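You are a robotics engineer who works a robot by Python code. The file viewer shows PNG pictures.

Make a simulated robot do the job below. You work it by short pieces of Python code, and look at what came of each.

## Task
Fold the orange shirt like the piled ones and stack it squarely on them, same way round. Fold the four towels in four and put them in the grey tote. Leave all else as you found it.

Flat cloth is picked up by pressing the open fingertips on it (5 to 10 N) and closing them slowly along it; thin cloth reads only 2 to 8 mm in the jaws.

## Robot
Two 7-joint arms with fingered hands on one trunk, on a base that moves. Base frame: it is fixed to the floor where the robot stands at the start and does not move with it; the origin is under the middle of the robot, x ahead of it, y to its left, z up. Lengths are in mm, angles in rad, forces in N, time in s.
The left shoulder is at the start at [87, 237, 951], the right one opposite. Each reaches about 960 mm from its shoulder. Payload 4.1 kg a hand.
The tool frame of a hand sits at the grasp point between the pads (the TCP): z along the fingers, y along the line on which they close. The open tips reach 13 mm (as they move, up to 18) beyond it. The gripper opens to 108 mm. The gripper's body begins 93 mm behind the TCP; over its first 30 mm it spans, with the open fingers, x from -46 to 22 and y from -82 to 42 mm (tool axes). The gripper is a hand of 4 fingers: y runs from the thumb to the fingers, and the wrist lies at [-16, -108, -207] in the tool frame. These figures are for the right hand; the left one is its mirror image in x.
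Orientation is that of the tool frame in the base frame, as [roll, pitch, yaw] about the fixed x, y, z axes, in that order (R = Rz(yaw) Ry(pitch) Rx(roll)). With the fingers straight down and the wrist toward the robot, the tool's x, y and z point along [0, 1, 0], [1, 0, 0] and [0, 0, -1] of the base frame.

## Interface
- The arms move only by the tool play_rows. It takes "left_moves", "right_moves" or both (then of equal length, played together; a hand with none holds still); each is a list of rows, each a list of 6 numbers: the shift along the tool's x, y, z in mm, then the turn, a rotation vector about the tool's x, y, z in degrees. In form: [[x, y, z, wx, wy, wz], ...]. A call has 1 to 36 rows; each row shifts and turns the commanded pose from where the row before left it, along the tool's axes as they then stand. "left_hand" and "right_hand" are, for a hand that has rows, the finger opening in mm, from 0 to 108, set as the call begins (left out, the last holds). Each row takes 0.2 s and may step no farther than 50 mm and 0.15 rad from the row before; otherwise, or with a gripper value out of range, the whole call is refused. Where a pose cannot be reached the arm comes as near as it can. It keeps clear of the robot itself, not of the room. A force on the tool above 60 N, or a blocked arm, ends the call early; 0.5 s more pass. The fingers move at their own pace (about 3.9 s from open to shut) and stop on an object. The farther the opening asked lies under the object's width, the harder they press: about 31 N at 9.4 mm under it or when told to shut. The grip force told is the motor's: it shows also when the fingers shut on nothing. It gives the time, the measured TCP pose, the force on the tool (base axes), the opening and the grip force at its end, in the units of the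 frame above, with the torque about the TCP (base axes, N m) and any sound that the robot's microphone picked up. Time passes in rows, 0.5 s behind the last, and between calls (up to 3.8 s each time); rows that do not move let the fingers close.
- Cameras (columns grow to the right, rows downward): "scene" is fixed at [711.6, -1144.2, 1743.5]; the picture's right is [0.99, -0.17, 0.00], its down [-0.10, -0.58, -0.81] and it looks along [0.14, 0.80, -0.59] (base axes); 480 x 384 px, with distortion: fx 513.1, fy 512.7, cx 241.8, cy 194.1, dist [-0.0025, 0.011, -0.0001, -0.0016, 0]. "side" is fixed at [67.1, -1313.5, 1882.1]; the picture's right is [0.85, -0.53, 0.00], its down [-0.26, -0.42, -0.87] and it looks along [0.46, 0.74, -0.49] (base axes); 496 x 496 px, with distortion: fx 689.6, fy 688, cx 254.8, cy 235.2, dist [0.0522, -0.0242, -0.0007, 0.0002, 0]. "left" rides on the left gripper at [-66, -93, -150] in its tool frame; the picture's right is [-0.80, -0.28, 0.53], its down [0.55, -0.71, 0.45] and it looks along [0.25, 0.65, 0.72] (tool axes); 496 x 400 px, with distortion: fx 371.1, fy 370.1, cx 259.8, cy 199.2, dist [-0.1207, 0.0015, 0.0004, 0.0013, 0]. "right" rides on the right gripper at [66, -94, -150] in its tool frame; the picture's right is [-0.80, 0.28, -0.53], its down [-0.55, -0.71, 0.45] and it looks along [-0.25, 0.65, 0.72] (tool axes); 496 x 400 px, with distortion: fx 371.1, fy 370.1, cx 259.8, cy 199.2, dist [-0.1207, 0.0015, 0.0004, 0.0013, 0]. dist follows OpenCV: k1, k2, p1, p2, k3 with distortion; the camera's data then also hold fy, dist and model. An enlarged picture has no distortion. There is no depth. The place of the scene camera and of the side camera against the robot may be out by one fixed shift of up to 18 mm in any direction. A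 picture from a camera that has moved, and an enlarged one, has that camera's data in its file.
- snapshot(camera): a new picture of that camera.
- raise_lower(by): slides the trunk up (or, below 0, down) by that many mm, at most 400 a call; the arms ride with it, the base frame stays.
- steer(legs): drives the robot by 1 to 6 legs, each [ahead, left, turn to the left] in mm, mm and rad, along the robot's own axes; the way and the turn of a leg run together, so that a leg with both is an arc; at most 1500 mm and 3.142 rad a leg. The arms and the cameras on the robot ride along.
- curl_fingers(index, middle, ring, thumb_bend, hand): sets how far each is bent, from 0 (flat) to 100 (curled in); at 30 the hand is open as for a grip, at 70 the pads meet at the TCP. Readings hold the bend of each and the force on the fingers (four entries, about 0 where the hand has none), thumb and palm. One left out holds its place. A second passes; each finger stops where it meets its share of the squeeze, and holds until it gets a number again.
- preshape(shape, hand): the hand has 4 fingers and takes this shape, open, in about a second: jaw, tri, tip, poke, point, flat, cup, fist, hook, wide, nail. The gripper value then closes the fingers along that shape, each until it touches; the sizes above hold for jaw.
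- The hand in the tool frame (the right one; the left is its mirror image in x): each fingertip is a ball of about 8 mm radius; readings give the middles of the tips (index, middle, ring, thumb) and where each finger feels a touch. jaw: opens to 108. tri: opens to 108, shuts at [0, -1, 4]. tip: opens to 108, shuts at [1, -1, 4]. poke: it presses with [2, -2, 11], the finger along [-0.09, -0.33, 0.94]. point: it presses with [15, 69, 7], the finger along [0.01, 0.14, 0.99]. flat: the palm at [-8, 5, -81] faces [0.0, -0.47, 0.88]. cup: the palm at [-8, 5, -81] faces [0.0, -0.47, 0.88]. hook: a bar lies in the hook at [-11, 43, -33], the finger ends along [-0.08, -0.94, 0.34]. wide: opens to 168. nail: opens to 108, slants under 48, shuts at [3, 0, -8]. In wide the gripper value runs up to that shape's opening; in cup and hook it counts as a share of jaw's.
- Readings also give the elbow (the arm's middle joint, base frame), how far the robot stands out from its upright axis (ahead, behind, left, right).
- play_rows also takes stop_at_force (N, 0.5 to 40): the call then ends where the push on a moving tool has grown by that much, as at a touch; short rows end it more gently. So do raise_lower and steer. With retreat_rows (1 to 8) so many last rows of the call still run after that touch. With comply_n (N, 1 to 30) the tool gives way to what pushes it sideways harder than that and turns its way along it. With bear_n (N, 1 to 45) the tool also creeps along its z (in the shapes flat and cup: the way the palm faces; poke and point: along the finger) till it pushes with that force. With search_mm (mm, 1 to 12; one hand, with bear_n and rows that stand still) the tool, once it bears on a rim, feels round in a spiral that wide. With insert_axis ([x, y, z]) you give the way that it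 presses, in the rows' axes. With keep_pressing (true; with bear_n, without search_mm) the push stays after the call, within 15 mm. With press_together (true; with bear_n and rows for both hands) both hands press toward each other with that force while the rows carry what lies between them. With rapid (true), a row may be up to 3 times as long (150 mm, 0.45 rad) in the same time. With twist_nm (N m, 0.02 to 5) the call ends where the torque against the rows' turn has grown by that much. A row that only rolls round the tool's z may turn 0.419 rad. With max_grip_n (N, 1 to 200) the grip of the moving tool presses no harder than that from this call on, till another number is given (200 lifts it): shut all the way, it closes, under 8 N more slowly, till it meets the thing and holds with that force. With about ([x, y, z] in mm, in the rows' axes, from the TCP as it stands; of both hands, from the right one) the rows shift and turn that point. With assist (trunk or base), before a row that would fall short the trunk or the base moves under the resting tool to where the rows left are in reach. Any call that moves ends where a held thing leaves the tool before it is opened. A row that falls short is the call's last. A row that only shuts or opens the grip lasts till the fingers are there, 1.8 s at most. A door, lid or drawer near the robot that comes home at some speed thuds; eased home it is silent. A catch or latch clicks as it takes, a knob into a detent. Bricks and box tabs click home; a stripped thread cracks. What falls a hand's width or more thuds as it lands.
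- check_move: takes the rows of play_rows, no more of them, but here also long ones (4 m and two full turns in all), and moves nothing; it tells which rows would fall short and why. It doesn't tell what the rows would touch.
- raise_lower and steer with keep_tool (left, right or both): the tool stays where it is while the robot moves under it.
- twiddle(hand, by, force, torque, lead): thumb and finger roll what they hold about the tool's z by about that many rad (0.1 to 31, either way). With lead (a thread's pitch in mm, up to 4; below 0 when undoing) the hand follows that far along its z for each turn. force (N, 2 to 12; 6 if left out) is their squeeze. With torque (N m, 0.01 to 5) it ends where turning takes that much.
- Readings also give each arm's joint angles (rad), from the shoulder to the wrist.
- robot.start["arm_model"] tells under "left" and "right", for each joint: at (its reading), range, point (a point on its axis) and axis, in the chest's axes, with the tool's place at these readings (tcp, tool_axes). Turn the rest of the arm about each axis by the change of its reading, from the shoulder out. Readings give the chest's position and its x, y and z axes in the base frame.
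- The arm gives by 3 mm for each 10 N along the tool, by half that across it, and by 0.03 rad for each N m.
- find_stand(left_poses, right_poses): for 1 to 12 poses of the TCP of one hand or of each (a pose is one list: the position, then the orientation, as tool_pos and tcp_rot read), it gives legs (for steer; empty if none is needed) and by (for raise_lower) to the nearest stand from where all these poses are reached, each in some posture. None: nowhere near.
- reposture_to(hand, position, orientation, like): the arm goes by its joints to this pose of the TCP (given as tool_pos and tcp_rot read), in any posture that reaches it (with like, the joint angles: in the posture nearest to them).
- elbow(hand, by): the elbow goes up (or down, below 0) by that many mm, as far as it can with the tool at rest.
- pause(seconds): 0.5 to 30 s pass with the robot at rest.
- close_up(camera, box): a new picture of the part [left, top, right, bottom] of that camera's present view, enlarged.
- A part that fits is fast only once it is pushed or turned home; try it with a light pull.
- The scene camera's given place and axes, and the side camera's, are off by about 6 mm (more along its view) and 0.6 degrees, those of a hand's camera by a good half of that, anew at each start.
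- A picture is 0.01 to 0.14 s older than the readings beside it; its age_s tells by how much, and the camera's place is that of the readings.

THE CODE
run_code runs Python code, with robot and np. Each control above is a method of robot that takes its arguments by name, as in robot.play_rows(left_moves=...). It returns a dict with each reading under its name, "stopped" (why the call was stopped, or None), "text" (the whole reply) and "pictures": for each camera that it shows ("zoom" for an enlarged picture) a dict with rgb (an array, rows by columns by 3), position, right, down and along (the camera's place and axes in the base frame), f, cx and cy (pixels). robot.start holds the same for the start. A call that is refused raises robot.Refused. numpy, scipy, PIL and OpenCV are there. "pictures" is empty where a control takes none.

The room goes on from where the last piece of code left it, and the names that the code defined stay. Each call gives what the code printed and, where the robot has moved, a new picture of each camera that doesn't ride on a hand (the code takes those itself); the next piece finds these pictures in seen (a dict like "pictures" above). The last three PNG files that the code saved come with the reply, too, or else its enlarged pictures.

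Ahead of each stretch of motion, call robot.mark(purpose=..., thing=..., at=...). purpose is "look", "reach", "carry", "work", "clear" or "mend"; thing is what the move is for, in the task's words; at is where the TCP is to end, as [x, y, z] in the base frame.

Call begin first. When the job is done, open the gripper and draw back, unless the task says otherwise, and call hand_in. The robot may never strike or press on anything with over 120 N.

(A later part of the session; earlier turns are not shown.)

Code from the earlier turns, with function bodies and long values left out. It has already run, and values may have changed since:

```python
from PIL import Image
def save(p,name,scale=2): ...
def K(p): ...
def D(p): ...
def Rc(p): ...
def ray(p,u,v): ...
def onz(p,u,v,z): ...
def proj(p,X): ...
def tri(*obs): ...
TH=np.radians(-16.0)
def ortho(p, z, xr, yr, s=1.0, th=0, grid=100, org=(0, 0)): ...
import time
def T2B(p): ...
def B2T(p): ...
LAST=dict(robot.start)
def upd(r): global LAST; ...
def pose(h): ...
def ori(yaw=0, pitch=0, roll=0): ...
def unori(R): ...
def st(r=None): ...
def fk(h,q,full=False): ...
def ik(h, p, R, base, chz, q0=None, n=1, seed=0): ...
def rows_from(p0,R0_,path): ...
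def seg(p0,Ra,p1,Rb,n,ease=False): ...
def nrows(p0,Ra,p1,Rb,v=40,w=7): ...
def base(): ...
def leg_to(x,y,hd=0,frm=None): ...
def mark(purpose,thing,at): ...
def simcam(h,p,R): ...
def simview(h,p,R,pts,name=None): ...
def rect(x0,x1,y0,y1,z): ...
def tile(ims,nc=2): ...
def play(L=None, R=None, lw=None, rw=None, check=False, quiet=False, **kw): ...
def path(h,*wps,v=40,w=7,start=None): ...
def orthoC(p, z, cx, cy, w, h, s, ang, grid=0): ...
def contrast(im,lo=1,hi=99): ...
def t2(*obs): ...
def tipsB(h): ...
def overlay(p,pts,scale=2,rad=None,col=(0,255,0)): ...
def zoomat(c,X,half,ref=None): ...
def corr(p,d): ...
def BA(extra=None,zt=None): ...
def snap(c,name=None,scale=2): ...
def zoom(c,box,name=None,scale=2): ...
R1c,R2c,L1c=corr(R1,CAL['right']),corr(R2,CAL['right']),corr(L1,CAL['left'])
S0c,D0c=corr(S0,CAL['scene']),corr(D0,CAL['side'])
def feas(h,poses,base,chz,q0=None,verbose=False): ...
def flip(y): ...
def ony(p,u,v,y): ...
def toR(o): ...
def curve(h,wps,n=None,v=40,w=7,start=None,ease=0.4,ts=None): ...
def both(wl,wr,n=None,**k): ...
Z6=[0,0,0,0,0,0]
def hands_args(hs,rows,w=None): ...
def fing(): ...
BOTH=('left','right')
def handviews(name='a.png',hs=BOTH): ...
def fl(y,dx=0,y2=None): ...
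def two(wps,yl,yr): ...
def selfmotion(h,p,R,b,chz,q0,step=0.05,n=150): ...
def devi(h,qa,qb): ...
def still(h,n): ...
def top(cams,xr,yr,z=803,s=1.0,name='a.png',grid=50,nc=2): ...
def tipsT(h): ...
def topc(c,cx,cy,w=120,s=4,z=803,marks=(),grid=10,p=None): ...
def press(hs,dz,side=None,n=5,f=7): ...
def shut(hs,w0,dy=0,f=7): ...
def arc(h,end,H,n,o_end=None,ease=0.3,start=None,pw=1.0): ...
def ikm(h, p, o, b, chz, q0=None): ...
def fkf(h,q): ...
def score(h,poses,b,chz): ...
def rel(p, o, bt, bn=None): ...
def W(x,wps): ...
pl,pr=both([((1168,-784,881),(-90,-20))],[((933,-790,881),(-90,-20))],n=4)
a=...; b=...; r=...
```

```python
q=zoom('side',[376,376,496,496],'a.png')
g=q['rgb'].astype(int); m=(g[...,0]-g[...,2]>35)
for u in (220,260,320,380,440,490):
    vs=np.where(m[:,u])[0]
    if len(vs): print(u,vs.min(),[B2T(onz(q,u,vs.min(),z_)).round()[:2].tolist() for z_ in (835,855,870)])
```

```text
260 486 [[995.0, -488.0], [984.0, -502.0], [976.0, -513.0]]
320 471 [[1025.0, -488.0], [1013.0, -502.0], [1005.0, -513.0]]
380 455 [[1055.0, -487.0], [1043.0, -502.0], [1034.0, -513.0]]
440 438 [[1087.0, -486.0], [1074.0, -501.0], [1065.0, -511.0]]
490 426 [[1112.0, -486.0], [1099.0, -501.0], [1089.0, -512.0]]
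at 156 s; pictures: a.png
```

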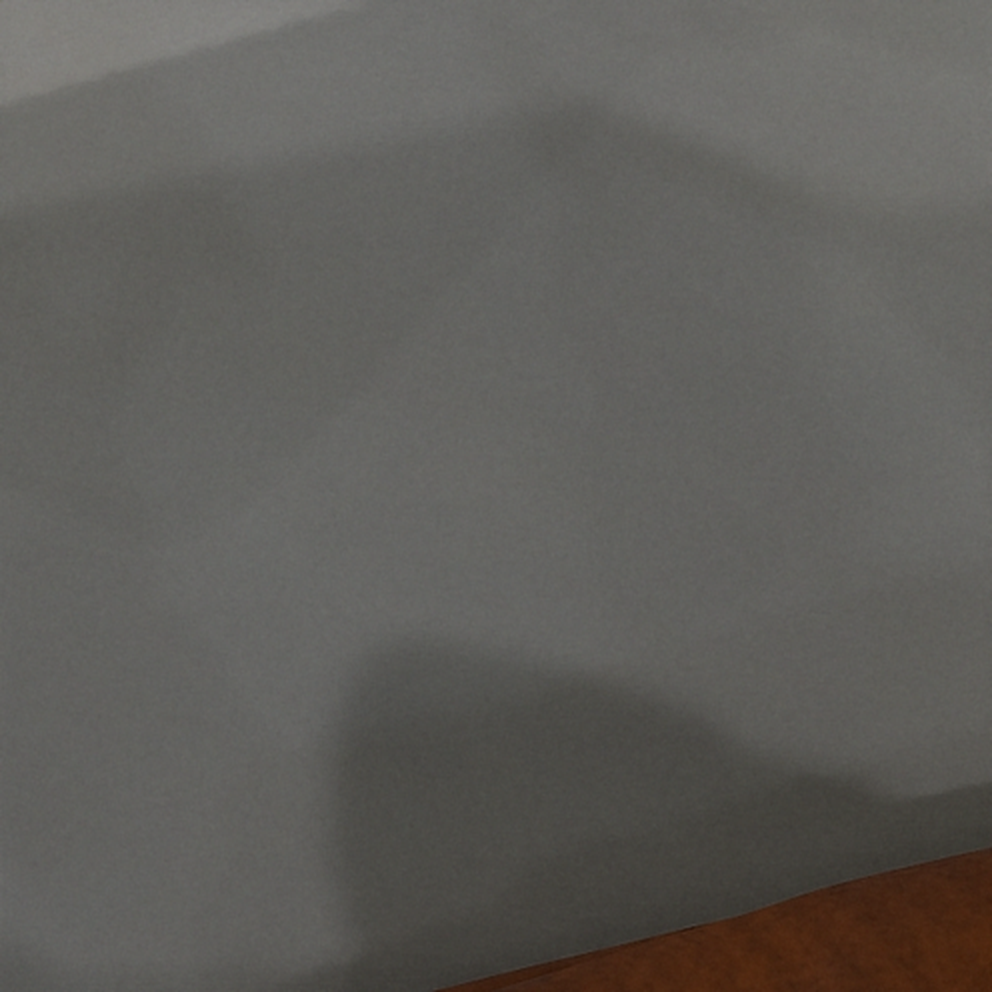

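```python
mark('clear','orange shirt',[1168,-720,1010])
wl=[(-798,884,-20),(-822,895,-20),(-835,935,-12),(-790,995,0),(-720,1015,0)]
wr=[(y-6,z_,p_) for y,z_,p_ in wl]
pl,pr=both(W(1168,wl),W(933,wr),n=16,ts=[0,.22,.45,.6,.8,1],ease=0)
r=play(pl,pr,check=True)
if 'every row' in r['text']:
    r=play(pl,pr,lw=30,rw=30)
    a=snap('left','a.png');b=snap('right','b.png')
    tile([ortho(a,865,(880,1240),(-880,-560),1.8,TH,20),ortho(b,865,(880,1240),(-880,-560),1.8,TH,20)]).save('c.png')
```

```text
every row is in reach
left fingertips at the last pose, as now bent (base frame): [[914.0, -1017.0, 1011.0], [935.0, -1020.0, 1012.0], [951.0, -1023.0, 1014.0], [925.0, -1010.0, 1013.0]]
right fingertips at the last pose, as now bent (base frame): [[702.0, -968.0, 1010.0], [685.0, -959.0, 1012.0], [669.0, -950.0, 1015.0], [699.0, -957.0, 1016.0]]
t 159.9 stopped None []
  left [1169.3 -719.9 1014.5] [-89.9   0.1  -0.3] F [-1.2  1.2 -2.6] w 31.1 gf 0.1 elb [1313. -310. 1155.]
  right [ 932.7 -725.9 1014.9] [-89.8   0.4   0. ] F [-1.5 -1.7  0.4] w 31.8 gf 0.1 elb [ 761. -872. 1364.]
  base [ 695.3 -374.5] -49.2 chest [ 696.8 -375.4 1148.7]
at 160 s; pictures: scene, side, a.png, b.png, c.png
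```

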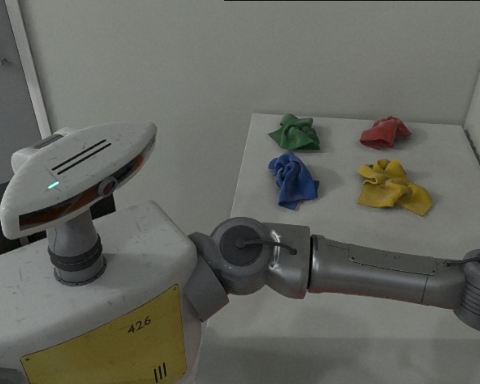

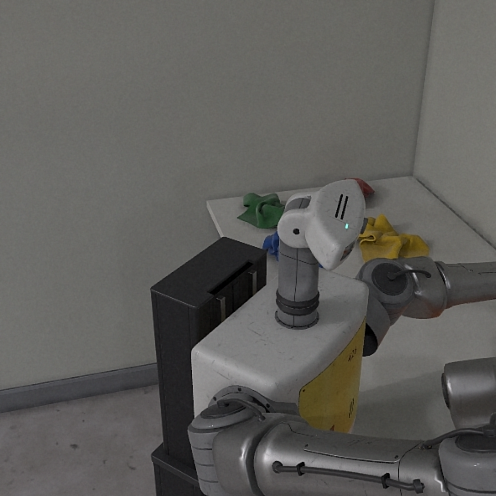

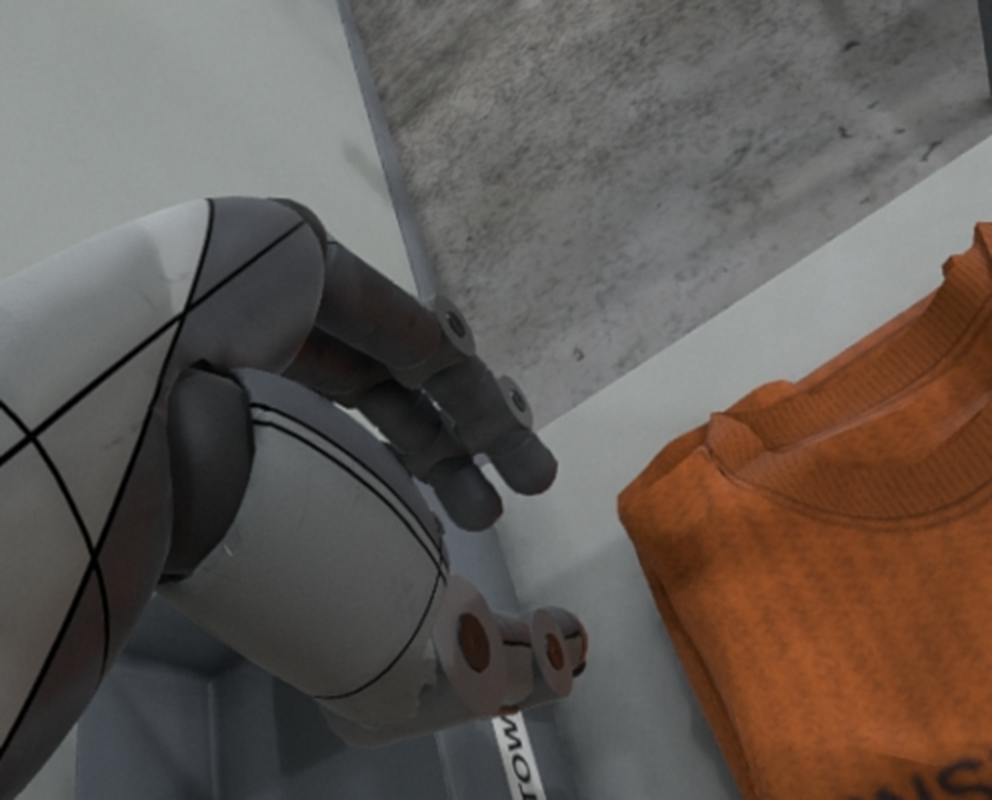

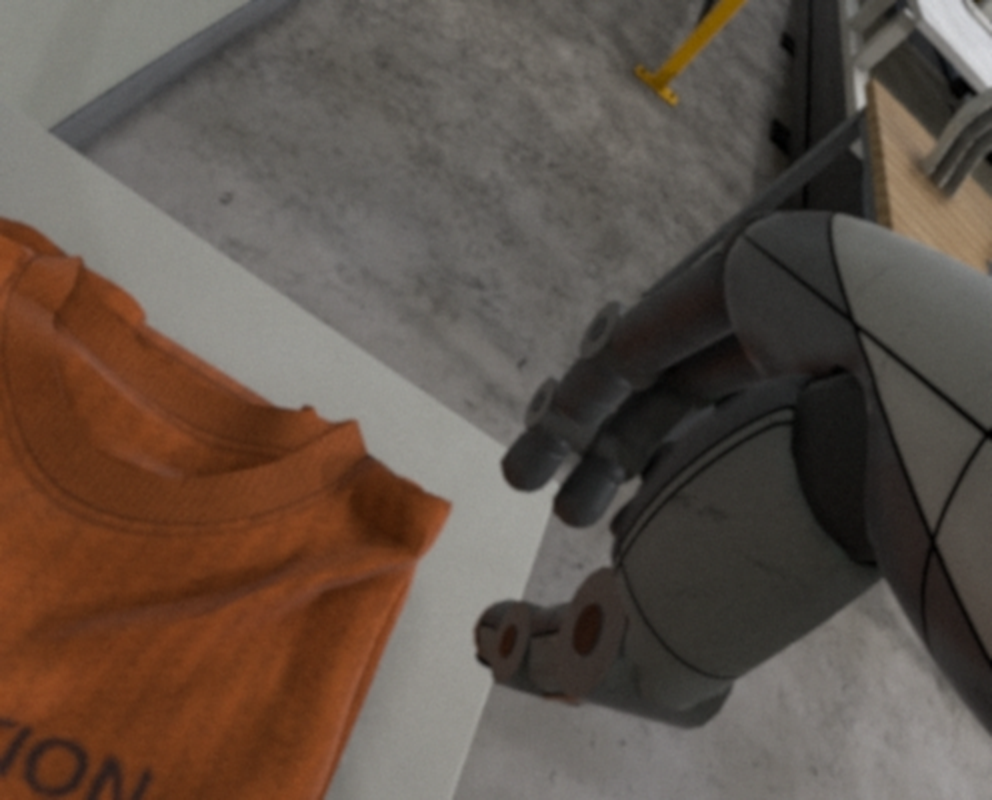

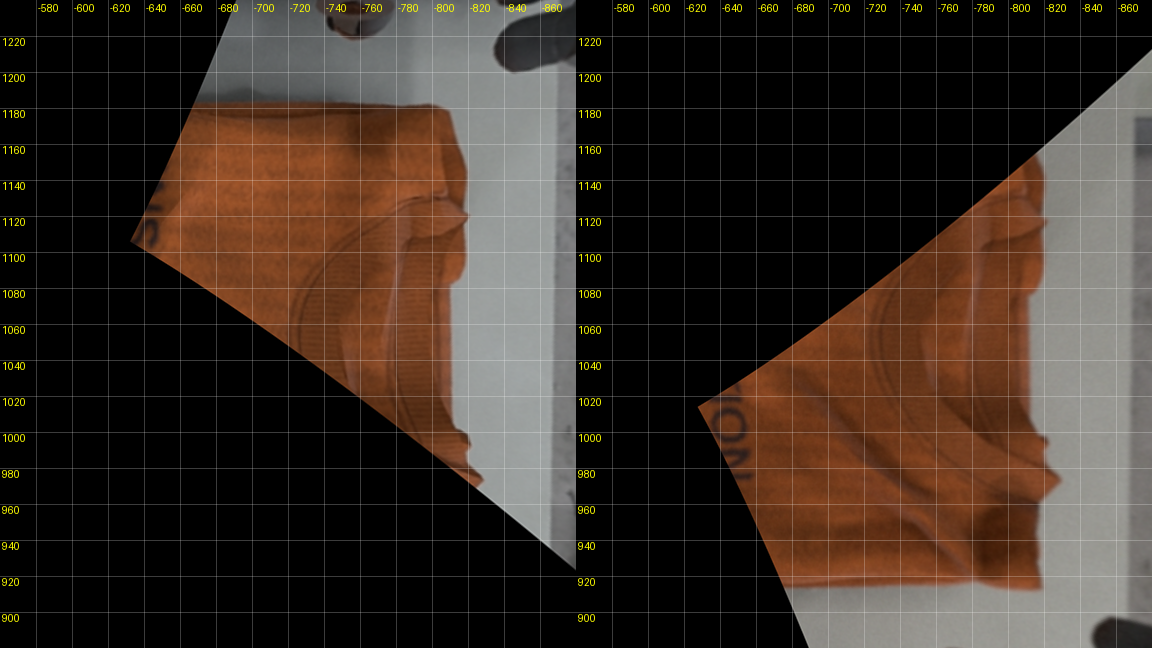

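```python
SHa,SHb=a,b
for nm,u,v in [('collarF',(713,414),(80,257)),('collarN',(977,223),(356,421)),('neck bottom',(880,525),(95,515))]: print(nm,t2((a,*u),(b,*v)))
TZ={}
for nm,box in {'blue':[252,143,337,211],'yellow':[350,150,440,222],'green':[256,98,336,162],'red':[346,100,426,164]}.items():
    TZ[nm]=zoom('scene',box)
tile([Image.fromarray(TZ[k]['rgb']).resize((720,576),Image.LANCZOS) for k in('green','red','blue','yellow')]).save('a.png')
```

```text
collarF (array([1120.6, -826.9,  854.4]), [0.8, 0.8])
collarN (array([ 972.8, -829.7,  862.9]), [0.4, 0.4])
neck bottom (array([1073.5, -812.9,  627.4]), [6.4, 6.4])
at 160 s; pictures: a.png
```

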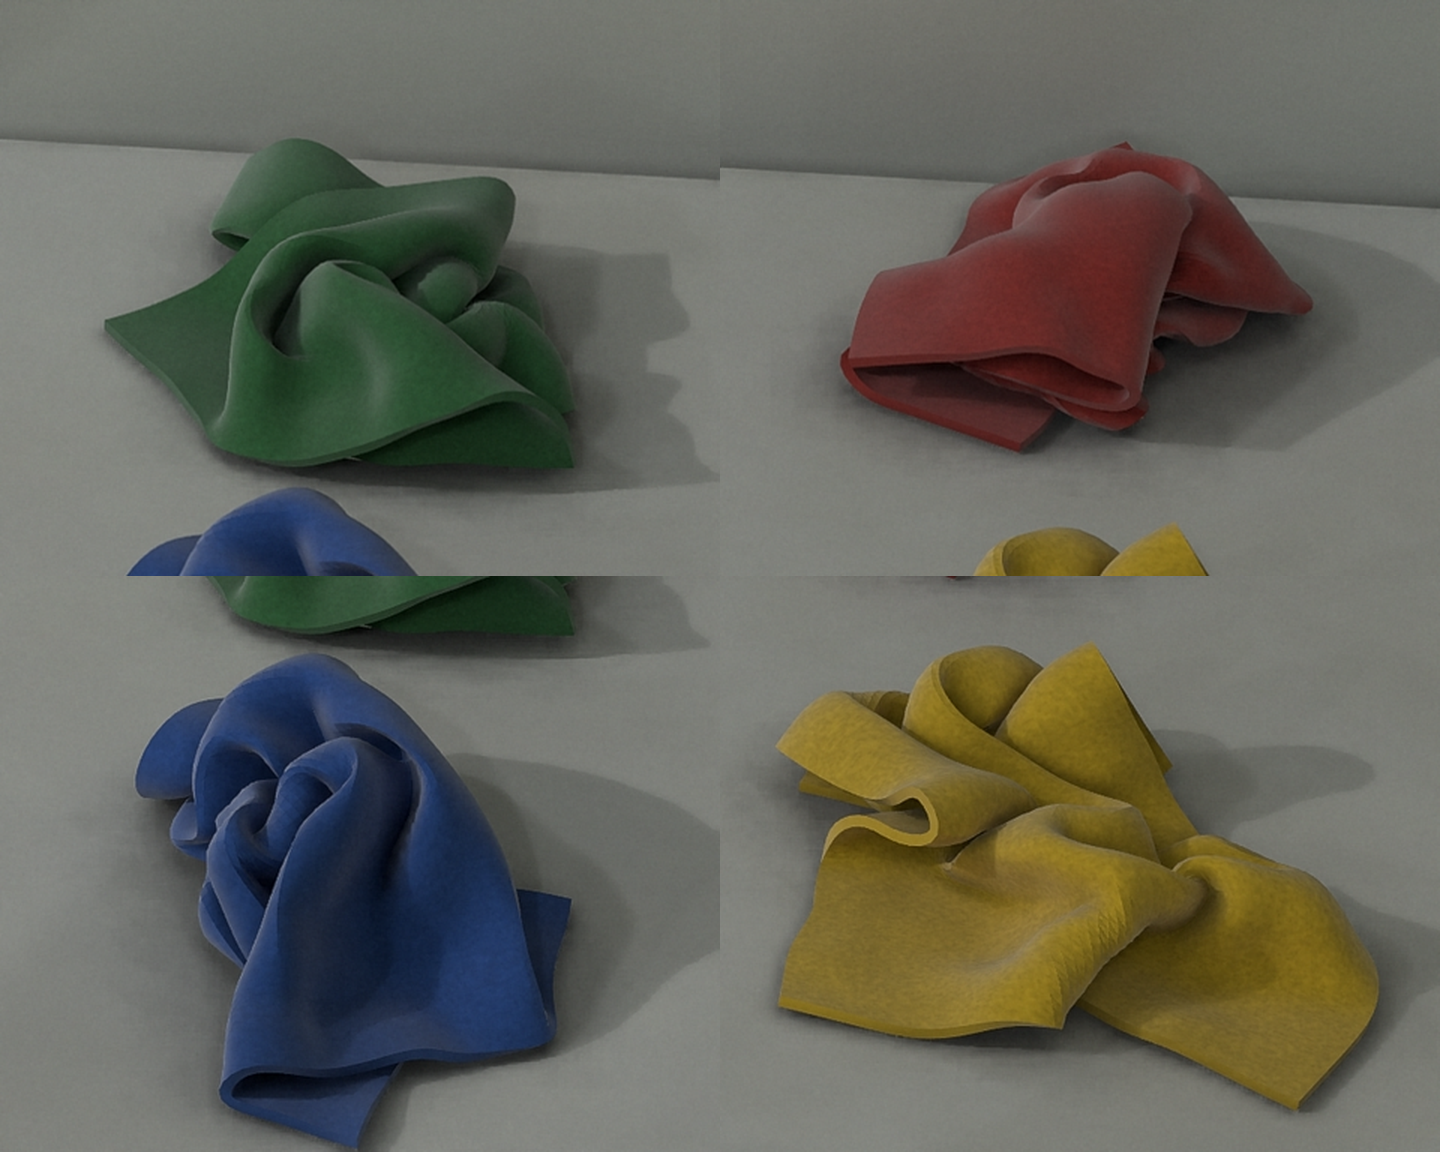

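```python
print('left wall',[B2T(onz(S0c,u,v,0)).round() for u,v in((222,256),(100,247))])
mark('reach','yellow towel',[1230,330,950])
b_=base(); r=robot.steer(legs=[leg_to(660,-70,-47)]); st(r)
a=snap('left','a.png');b=snap('right','b.png')
tile([ortho(a,862,(880,1240),(-880,-420),1.5,TH,20),ortho(b,862,(880,1240),(-880,-420),1.5,TH,20)]).save('c.png')
```

```text
left wall [array([712., 916.,   0.]), array([102., 915.,   0.])]
t 162.1 stopped None []
  left [1151.  -399.4 1013.5] [-87.8  -0.   -0.3] F [-1.2  1.9 -1.6] w 31.1 gf 0.1 elb [1279.   16. 1154.]
  right [ 915.  -414.5 1013.9] [-87.7   0.2  -0.1] F [-1.1  0.6  1.2] w 31.8 gf 0.1 elb [ 747. -566. 1363.]
  base [660.7 -67. ] -47.1 chest [ 665.8  -71.9 1148.7]
at 162 s; pictures: scene, side, a.png, b.png, c.png
```

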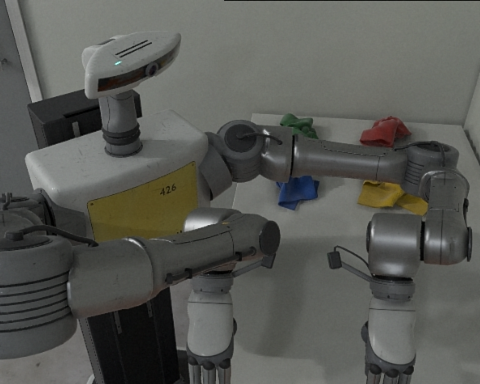

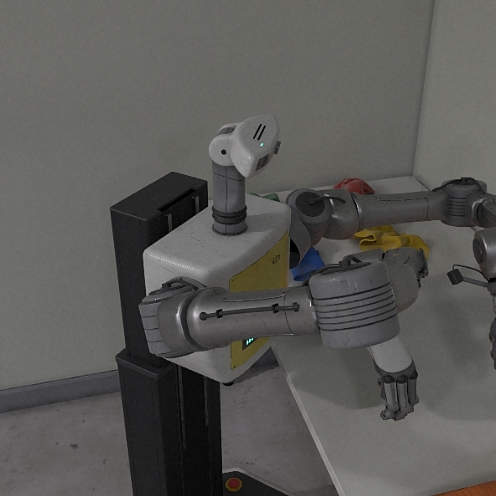

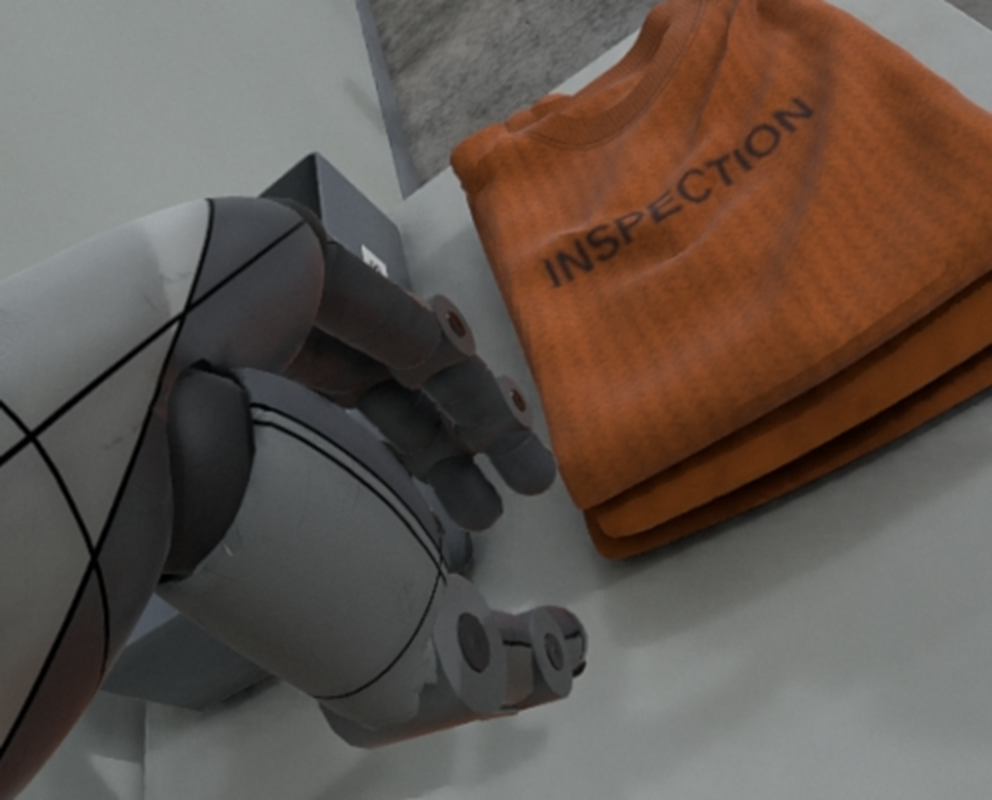

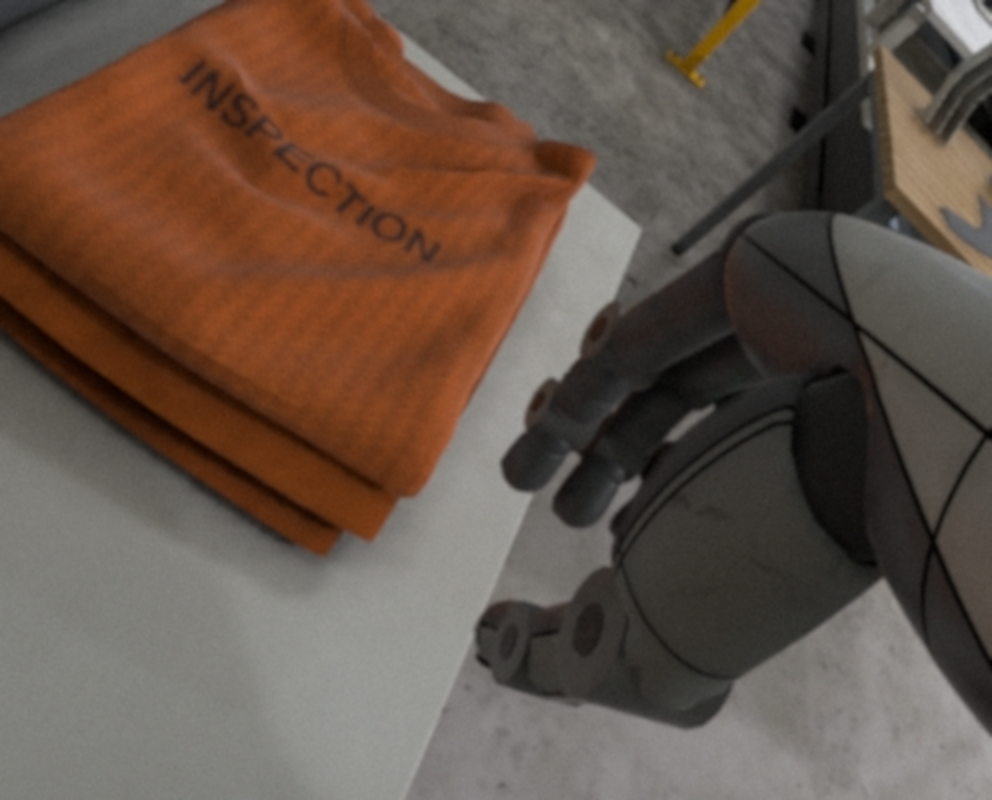

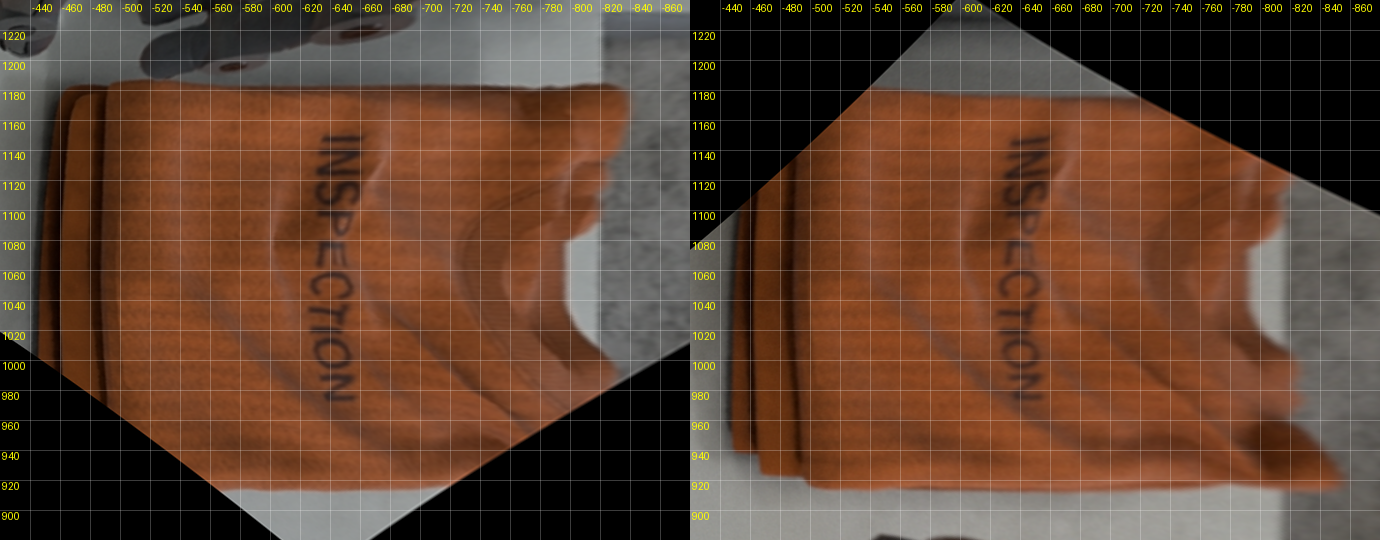

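```python
tile([ortho(TZ['yellow'],803,(1170,1470),(260,560),2.4,TH,20),ortho(L1c,803,(1170,1470),(260,560),2.4,TH,20)]).save('a.png')
t0=time.time()
for b in [(700,50,45),(700,100,45),(720,100,35),(680,150,30),(650,200,20),(700,0,55)]:
    print(b,[ (yl,score('left',[((1232,368,815),(yl,0))],b,1150)[0]) for yl in (30,45,70,90)],[(yr,score('right',[((1390,332,815),(yr,0))],b,1150)[0]) for yr in (70,90,110)])
```

```text
(700, 50, 45) [(30, 0.43), (45, 0.43), (70, 0.42), (90, 0.36)] [(70, -0.03), (90, -0.58), (110, 0.04)]
(700, 100, 45) [(30, 0.51), (45, 0.48), (70, 0.41), (90, 0.3)] [(70, -0.05), (90, -0.58), (110, 0.02)]
(720, 100, 35) [(30, 0.43), (45, 0.43), (70, 0.41), (90, 0.38)] [(70, -0.04), (90, -0.59), (110, 0.06)]
(680, 150, 30) [(30, 0.52), (45, 0.42), (70, 0.41), (90, 0.37)] [(70, -0.27), (90, 0.07), (110, 0.05)]
(650, 200, 20) [(30, 0.43), (45, 0.4), (70, 0.4), (90, 0.39)] [(70, -0.53), (90, 0.07), (110, 0.06)]
(700, 0, 55) [(30, 0.46), (45, 0.44), (70, 0.33), (90, 0.21)] [(70, 0.05), (90, -0.53), (110, 0.01)]
at 162 s; pictures: a.png
```

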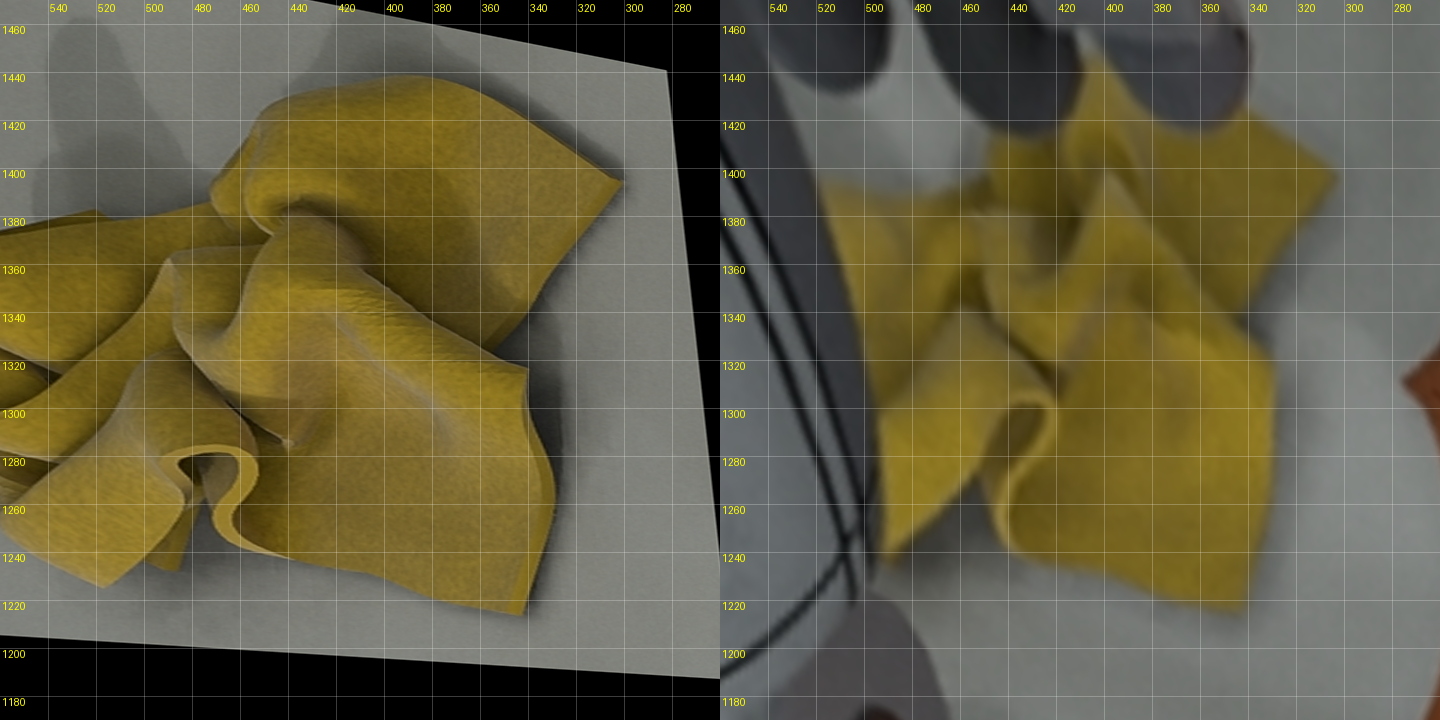

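```python
for b in [(780,100,30),(780,150,20),(780,50,45),(740,200,10),(720,250,0),(780,0,60)]:
  for chz in (1150,):
    print(b,chz,[ (yl,score('left',[((1232,368,815),(yl,0))],b,chz)[0]) for yl in (0,35,70)],[(yr,score('right',[((1388,325,815),(yr,0))],b,chz)[0]) for yr in (40,55,70,85,100)])
for yr in (40,70,100): print(yr,ikm('right',(1388,325,815),(yr,0),(780,100,30),1150))
```

```text
(780, 100, 30) 1150 [(0, 0.45), (35, 0.42), (70, 0.38)] [(40, 0.52), (55, 0.54), (70, 0.28), (85, -0.26), (100, 0.12)]
(780, 150, 20) 1150 [(0, 0.39), (35, 0.36), (70, 0.38)] [(40, 0.58), (55, 0.44), (70, 0.06), (85, -0.39), (100, 0.13)]
(780, 50, 45) 1150 [(0, 0.59), (35, 0.42), (70, 0.41)] [(40, 0.52), (55, 0.63), (70, 0.38), (85, -0.12), (100, 0.07)]
(740, 200, 10) 1150 [(0, 0.38), (35, 0.39), (70, 0.37)] [(40, 0.52), (55, 0.24), (70, -0.29), (85, -0.69), (100, 0.12)]
(720, 250, 0) 1150 [(0, 0.35), (35, 0.38), (70, 0.39)] [(40, 0.39), (55, -0.12), (70, -0.55), (85, -0.92), (100, 0.11)]
(780, 0, 60) 1150 [(0, 0.36), (35, 0.54), (70, 0.42)] [(40, 0.47), (55, 0.45), (70, 0.38), (85, -0.04), (100, 0.0)]
40 (np.float64(0.0023195478527429036), np.float64(0.5238021860045392), array([ 1.10019077,  0.83881848, -1.13981882,  1.72104217, -2.33853781,
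        1.14775578, -2.12178055]))
70 (np.float64(0.05128399365406593), np.float64(0.28340270369863463), array([ 1.47195635,  0.91834086, -1.76676946,  1.57653105, -1.74809352,
        0.45873258, -2.7185673 ]))
100 (np.float64(0.008103932274850602), np.float64(0.11749483341298772), array([ 1.90877175,  0.58619796, -2.44813517,  1.47517589, -2.65286249,
       -0.36590881, -1.70411541]))
at 162 s; pictures: none, as the robot has not moved
```

```python
BT=(770,100,30)
wl=rel((1235,352,945),(45,0),BT);wr=rel((1390,320,945),(62,0),BT); print(wl[0],wr[0])
pl,pr=both([wl],[wr],v=35)
r=play(pl,pr,check=True)
if 'every row' in r['text']:
    mark('reach','yellow towel: two corners',[1245,367,816])
    r=play(pl,pr,lw=46,rw=46)
    r=robot.steer(legs=[leg_to(*BT)]); st(r)
    a=snap('left');b=snap('right')
    tile([Image.fromarray(a['rgb']),Image.fromarray(b['rgb'])]).save('a.png')
    tile([ortho(a,803,(1170,1470),(260,560),2,TH,20),ortho(b,803,(1170,1470),(260,560),2,TH,20)]).save('b.png')
```

```text
[1009.83280138 -464.24149599  945.        ] [1013.13388434 -622.47582492  945.        ]
every row is in reach
left fingertips at the last pose, as now bent (base frame): [[851.0, -746.0, 942.0], [865.0, -733.0, 942.0], [877.0, -722.0, 946.0], [827.0, -705.0, 943.0]]
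right fingertips at the last pose, as now bent (base frame): [[826.0, -880.0, 943.0], [816.0, -897.0, 943.0], [807.0, -912.0, 947.0], [781.0, -865.0, 943.0]]
t 165.4 stopped None []
  left [1008.4 -463.8  945.5] [-32.3   0.2   0. ] F [ 0.6 -0.3  1.3] w 45.5 gf 0.0 elb [1202. -207. 1171.]
  right [1012.3 -621.7  946.3] [-15.3   0.1  -0.1] F [-0.6  1.3  0.4] w 45.9 gf 0.0 elb [ 593. -662. 1268.]
  base [660.7 -67.2] -47.1 chest [ 664.1  -72.1 1148.7]
t 169.2 stopped None []
  left [1231.3  348.7  945.9] [45.2  0.2  0. ] F [0.6 0.7 0.5] w 45.5 gf 0.0 elb [1022.  593. 1171.]
  right [1386.5  318.   946.2] [62.2  0.2 -0.1] F [-1.7 -0.7  0.3] w 45.9 gf 0.1 elb [1336. -100. 1268.]
  base [771.   93.9] 30.6 chest [ 774.9   96.7 1148.7]
at 169 s; pictures: scene, side, a.png, b.png
```

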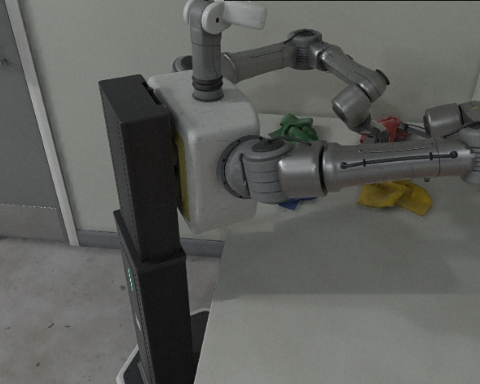

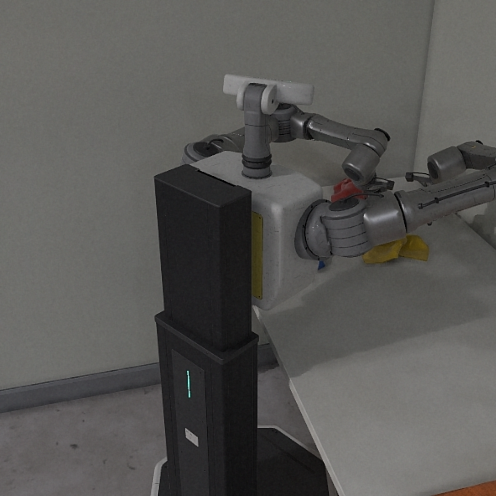

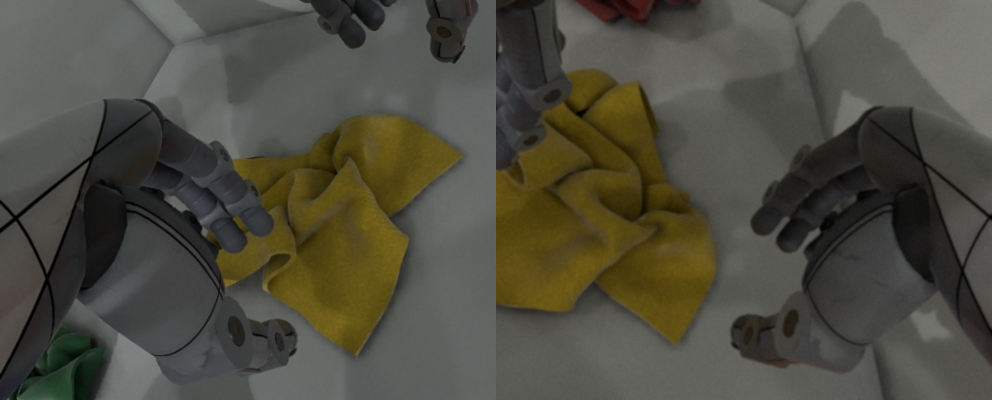

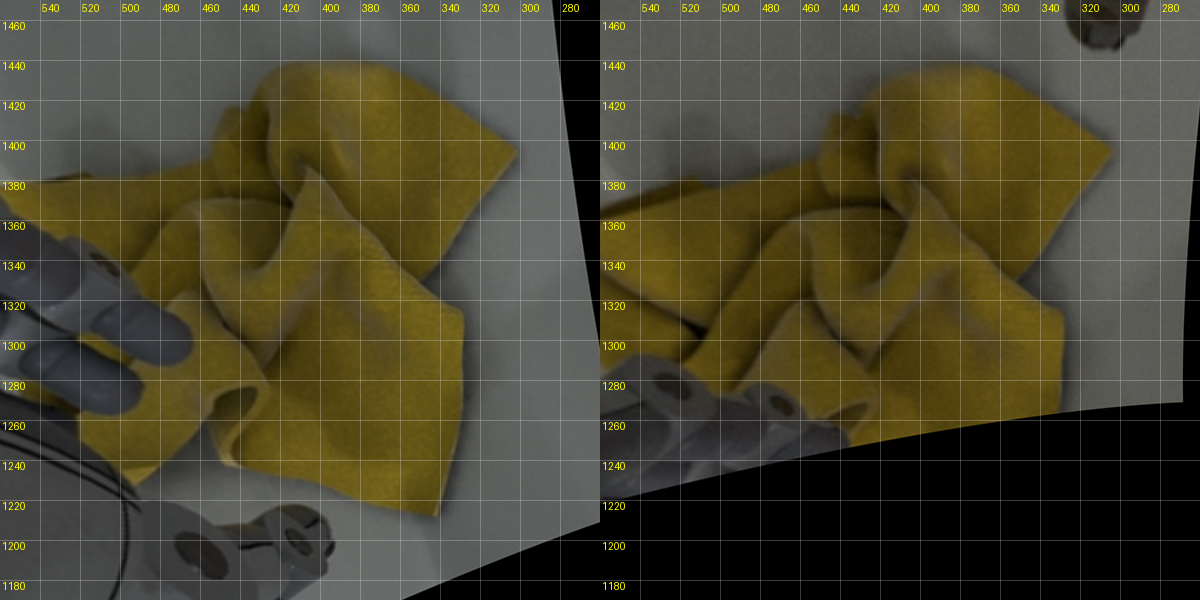

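```python
def tcp_for(h,th,yaw,w=46):
    u=np.array([np.cos(np.radians(yaw)),np.sin(np.radians(yaw))]); lat=np.array([-u[1],u[0]])
    return np.array(th,float)+u*(w+15.5)/2-lat*(3 if h=='left' else -3)
def go(wl=None,wr=None,lw=None,rw=None,n=None,quiet=False,**k):
    if wl and wr: pl,pr=both(wl,wr,n=n,**k)
    else: pl=curve('left',wl,n=n,**k) if wl else None; pr=curve('right',wr,n=n,**k) if wr else None
    a={}
    for h,pa in(('left',pl),('right',pr)):
        if pa: a[h+'_moves']=rows_from(*pose(h),pa)
    c=robot.check_move(**a)
    if 'every row' not in c['text']:
        print('NOT MOVED:',c['text']); raise RuntimeError('reach')
    return play(pl,pr,lw=lw,rw=rw,quiet=quiet)
def pinch(hs,w=46,dy=8,dz=5,f=7,n=4):
    press(hs,dz,n=n,f=f)
    for i in range(2):
        if min(LAST[h+'_contact_force'][2] for h in hs)<f-3.5:
            r=robot.play_rows(**hands_args(hs,[Z6]*3),bear_n=f); st(r)
    shut(hs,w,dy,f=f); fing()
tl=tcp_for('left',(1221,349),45);tr=tcp_for('right',(1386,316),62); print(tl,tr)
go([((*tl,821),(45,1))],[((*tr,821),(62,1))],ease=0.8,v=30)
pinch(BOTH); handviews()
```

```text
[1244.86485387  368.62221318] [1397.78740778  344.55905317]
t 171.3 stopped None []
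  left [1245.1  369.6  821.2] [45.2  0.8 -0.2] F [0.9 1.2 0.5] w 45.5 gf 0.1 elb [1017.  594. 1115.]
  right [1398.5  345.2  821.1] [62.2  0.7  0. ] F [-1.6 -0.5 -0.7] w 45.9 gf 0.0 elb [1350.  -51. 1195.]
  base [771.   93.8] 30.6 chest [ 775.    97.5 1148.2]
t 173.0 stopped None []
  left [1245.5  369.2  814.8] [45.2  1.2 -0.3] F [-0.3  0.1  9.1] w 45.1 gf 0.1 elb [1017.  593. 1110.]
  right [1398.   345.8  815.2] [62.2  0.7  0. ] F [-1.2 -1.2  7.5] w 43.3 gf 0.0 elb [1350.  -48. 1190.]
  base [771.   93.8] 30.6 chest [ 773.2   96.4 1148.3]
t 177.8 stopped None []
  left [1250.4  374.6  815.9] [45.2  0.8 -0.2] F [-0.9 -2.1  7. ] w 0.0 gf 30.6 elb [1015.  595. 1112.]
  right [1401.5  352.9  815.5] [62.3  0.8  0. ] F [-1.8 -1.9  7.4] w 0.0 gf 30.7 elb [1350.  -43. 1188.]
  base [771.   93.8] 30.6 chest [ 773.4   96.5 1148.3]
  left ff [0.0, 0.0, 0.1, 0.0, 0.1, 0.1] tips [[-9.5, 2.2, 4.1], [13.6, 2.7, 4.1], [26.6, -1.5, -0.2], [-0.9, -10.8, 4.7]]
  right ff [0.0, 0.0, 0.0, 0.1, 0.1, 0.0] tips [[9.4, 2.9, 5.3], [-12.4, 3.1, 4.2], [-28.1, 0.4, 0.6], [0.5, -10.6, 4.4]]
at 178 s; pictures: scene, side, a.png
```

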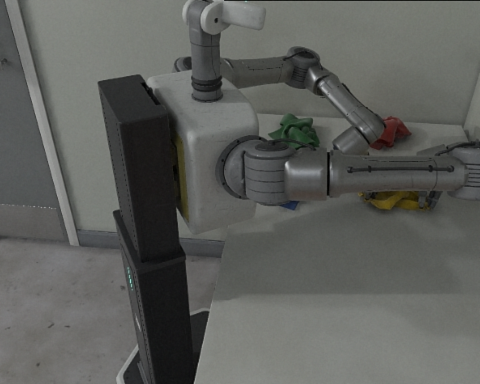

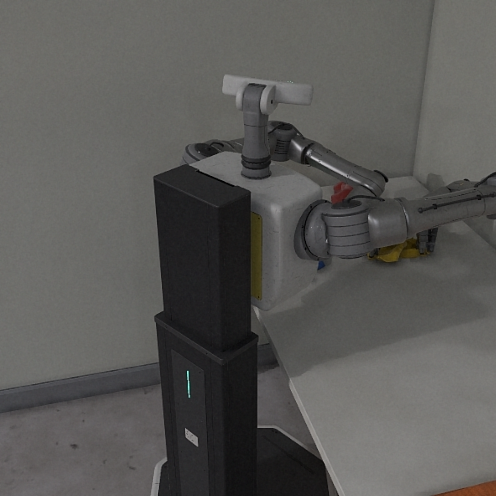

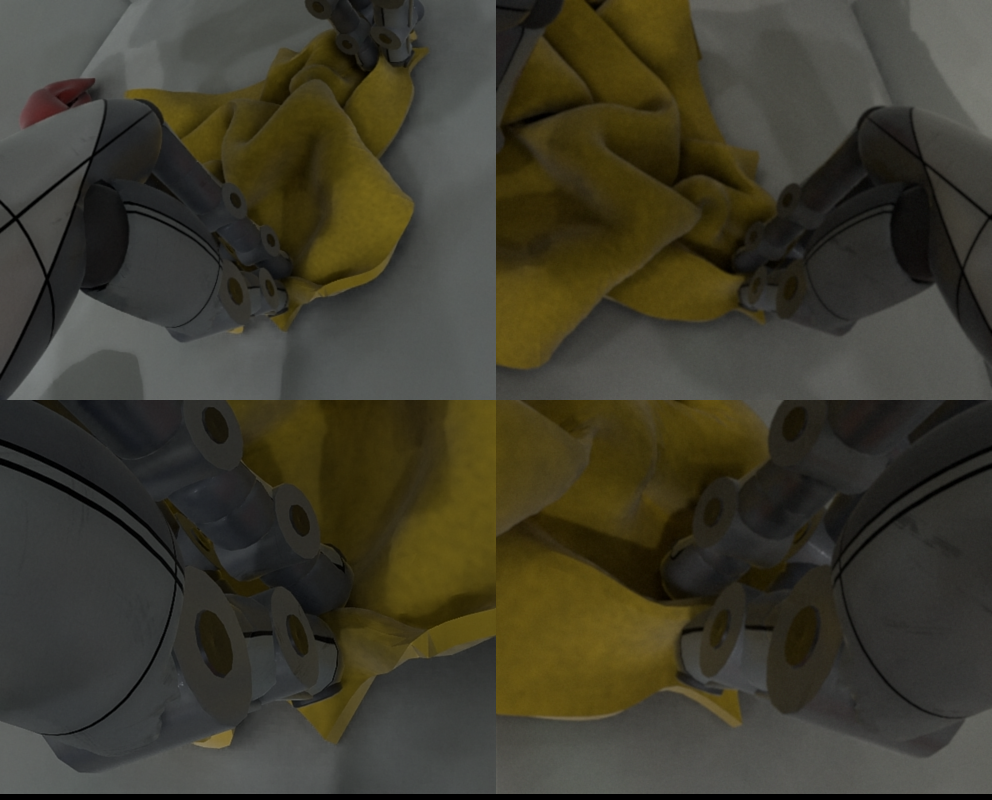

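```python
mark('work','yellow towel: open out',[1130,90,1220])
go([((1235,410,960),(30,3)),((1201,469,1220),(0,10))],[((1375,310,960),(55,3)),((1311,279,1220),(39,10))],v=35)
handviews('b.png')
r=robot.steer(legs=[leg_to(580,-20,0)]); st(r)
zoom('side',[260,130,496,366],'a.png'); zoom('scene',[220,60,480,268],'c.png')
```

```text
t 181.7 stopped None []
  left [1199.6  467.8 1216.9] [ 0.  10.3  0.1] F [-0.6 -0.7 -1.6] w 0.0 gf 31.1 elb [ 816.  693. 1305.]
  right [1309.9  277.5 1215.8] [39.  10.  -0.1] F [-1.4 -0.9 -0.9] w 0.0 gf 31.1 elb [1263. -154. 1400.]
  base [771.   93.8] 30.6 chest [ 773.6   97.6 1148.7]
t 186.3 stopped None []
  left [1138.2   87.1 1215.8] [-30.5  10.    0.3] F [-0.6 -0.3 -1.7] w 0.0 gf 30.7 elb [ 919.  474. 1305.]
  right [1138.1 -132.5 1215.2] [ 8.4 10.   0. ] F [-1.7 -0.5 -0.5] w 0.0 gf 31.0 elb [ 880. -482. 1400.]
  base [575.9 -17.5] 0.4 chest [ 583.3  -18.9 1148.7]
at 188 s; pictures: scene, side, b.png, a.png, c.png
```

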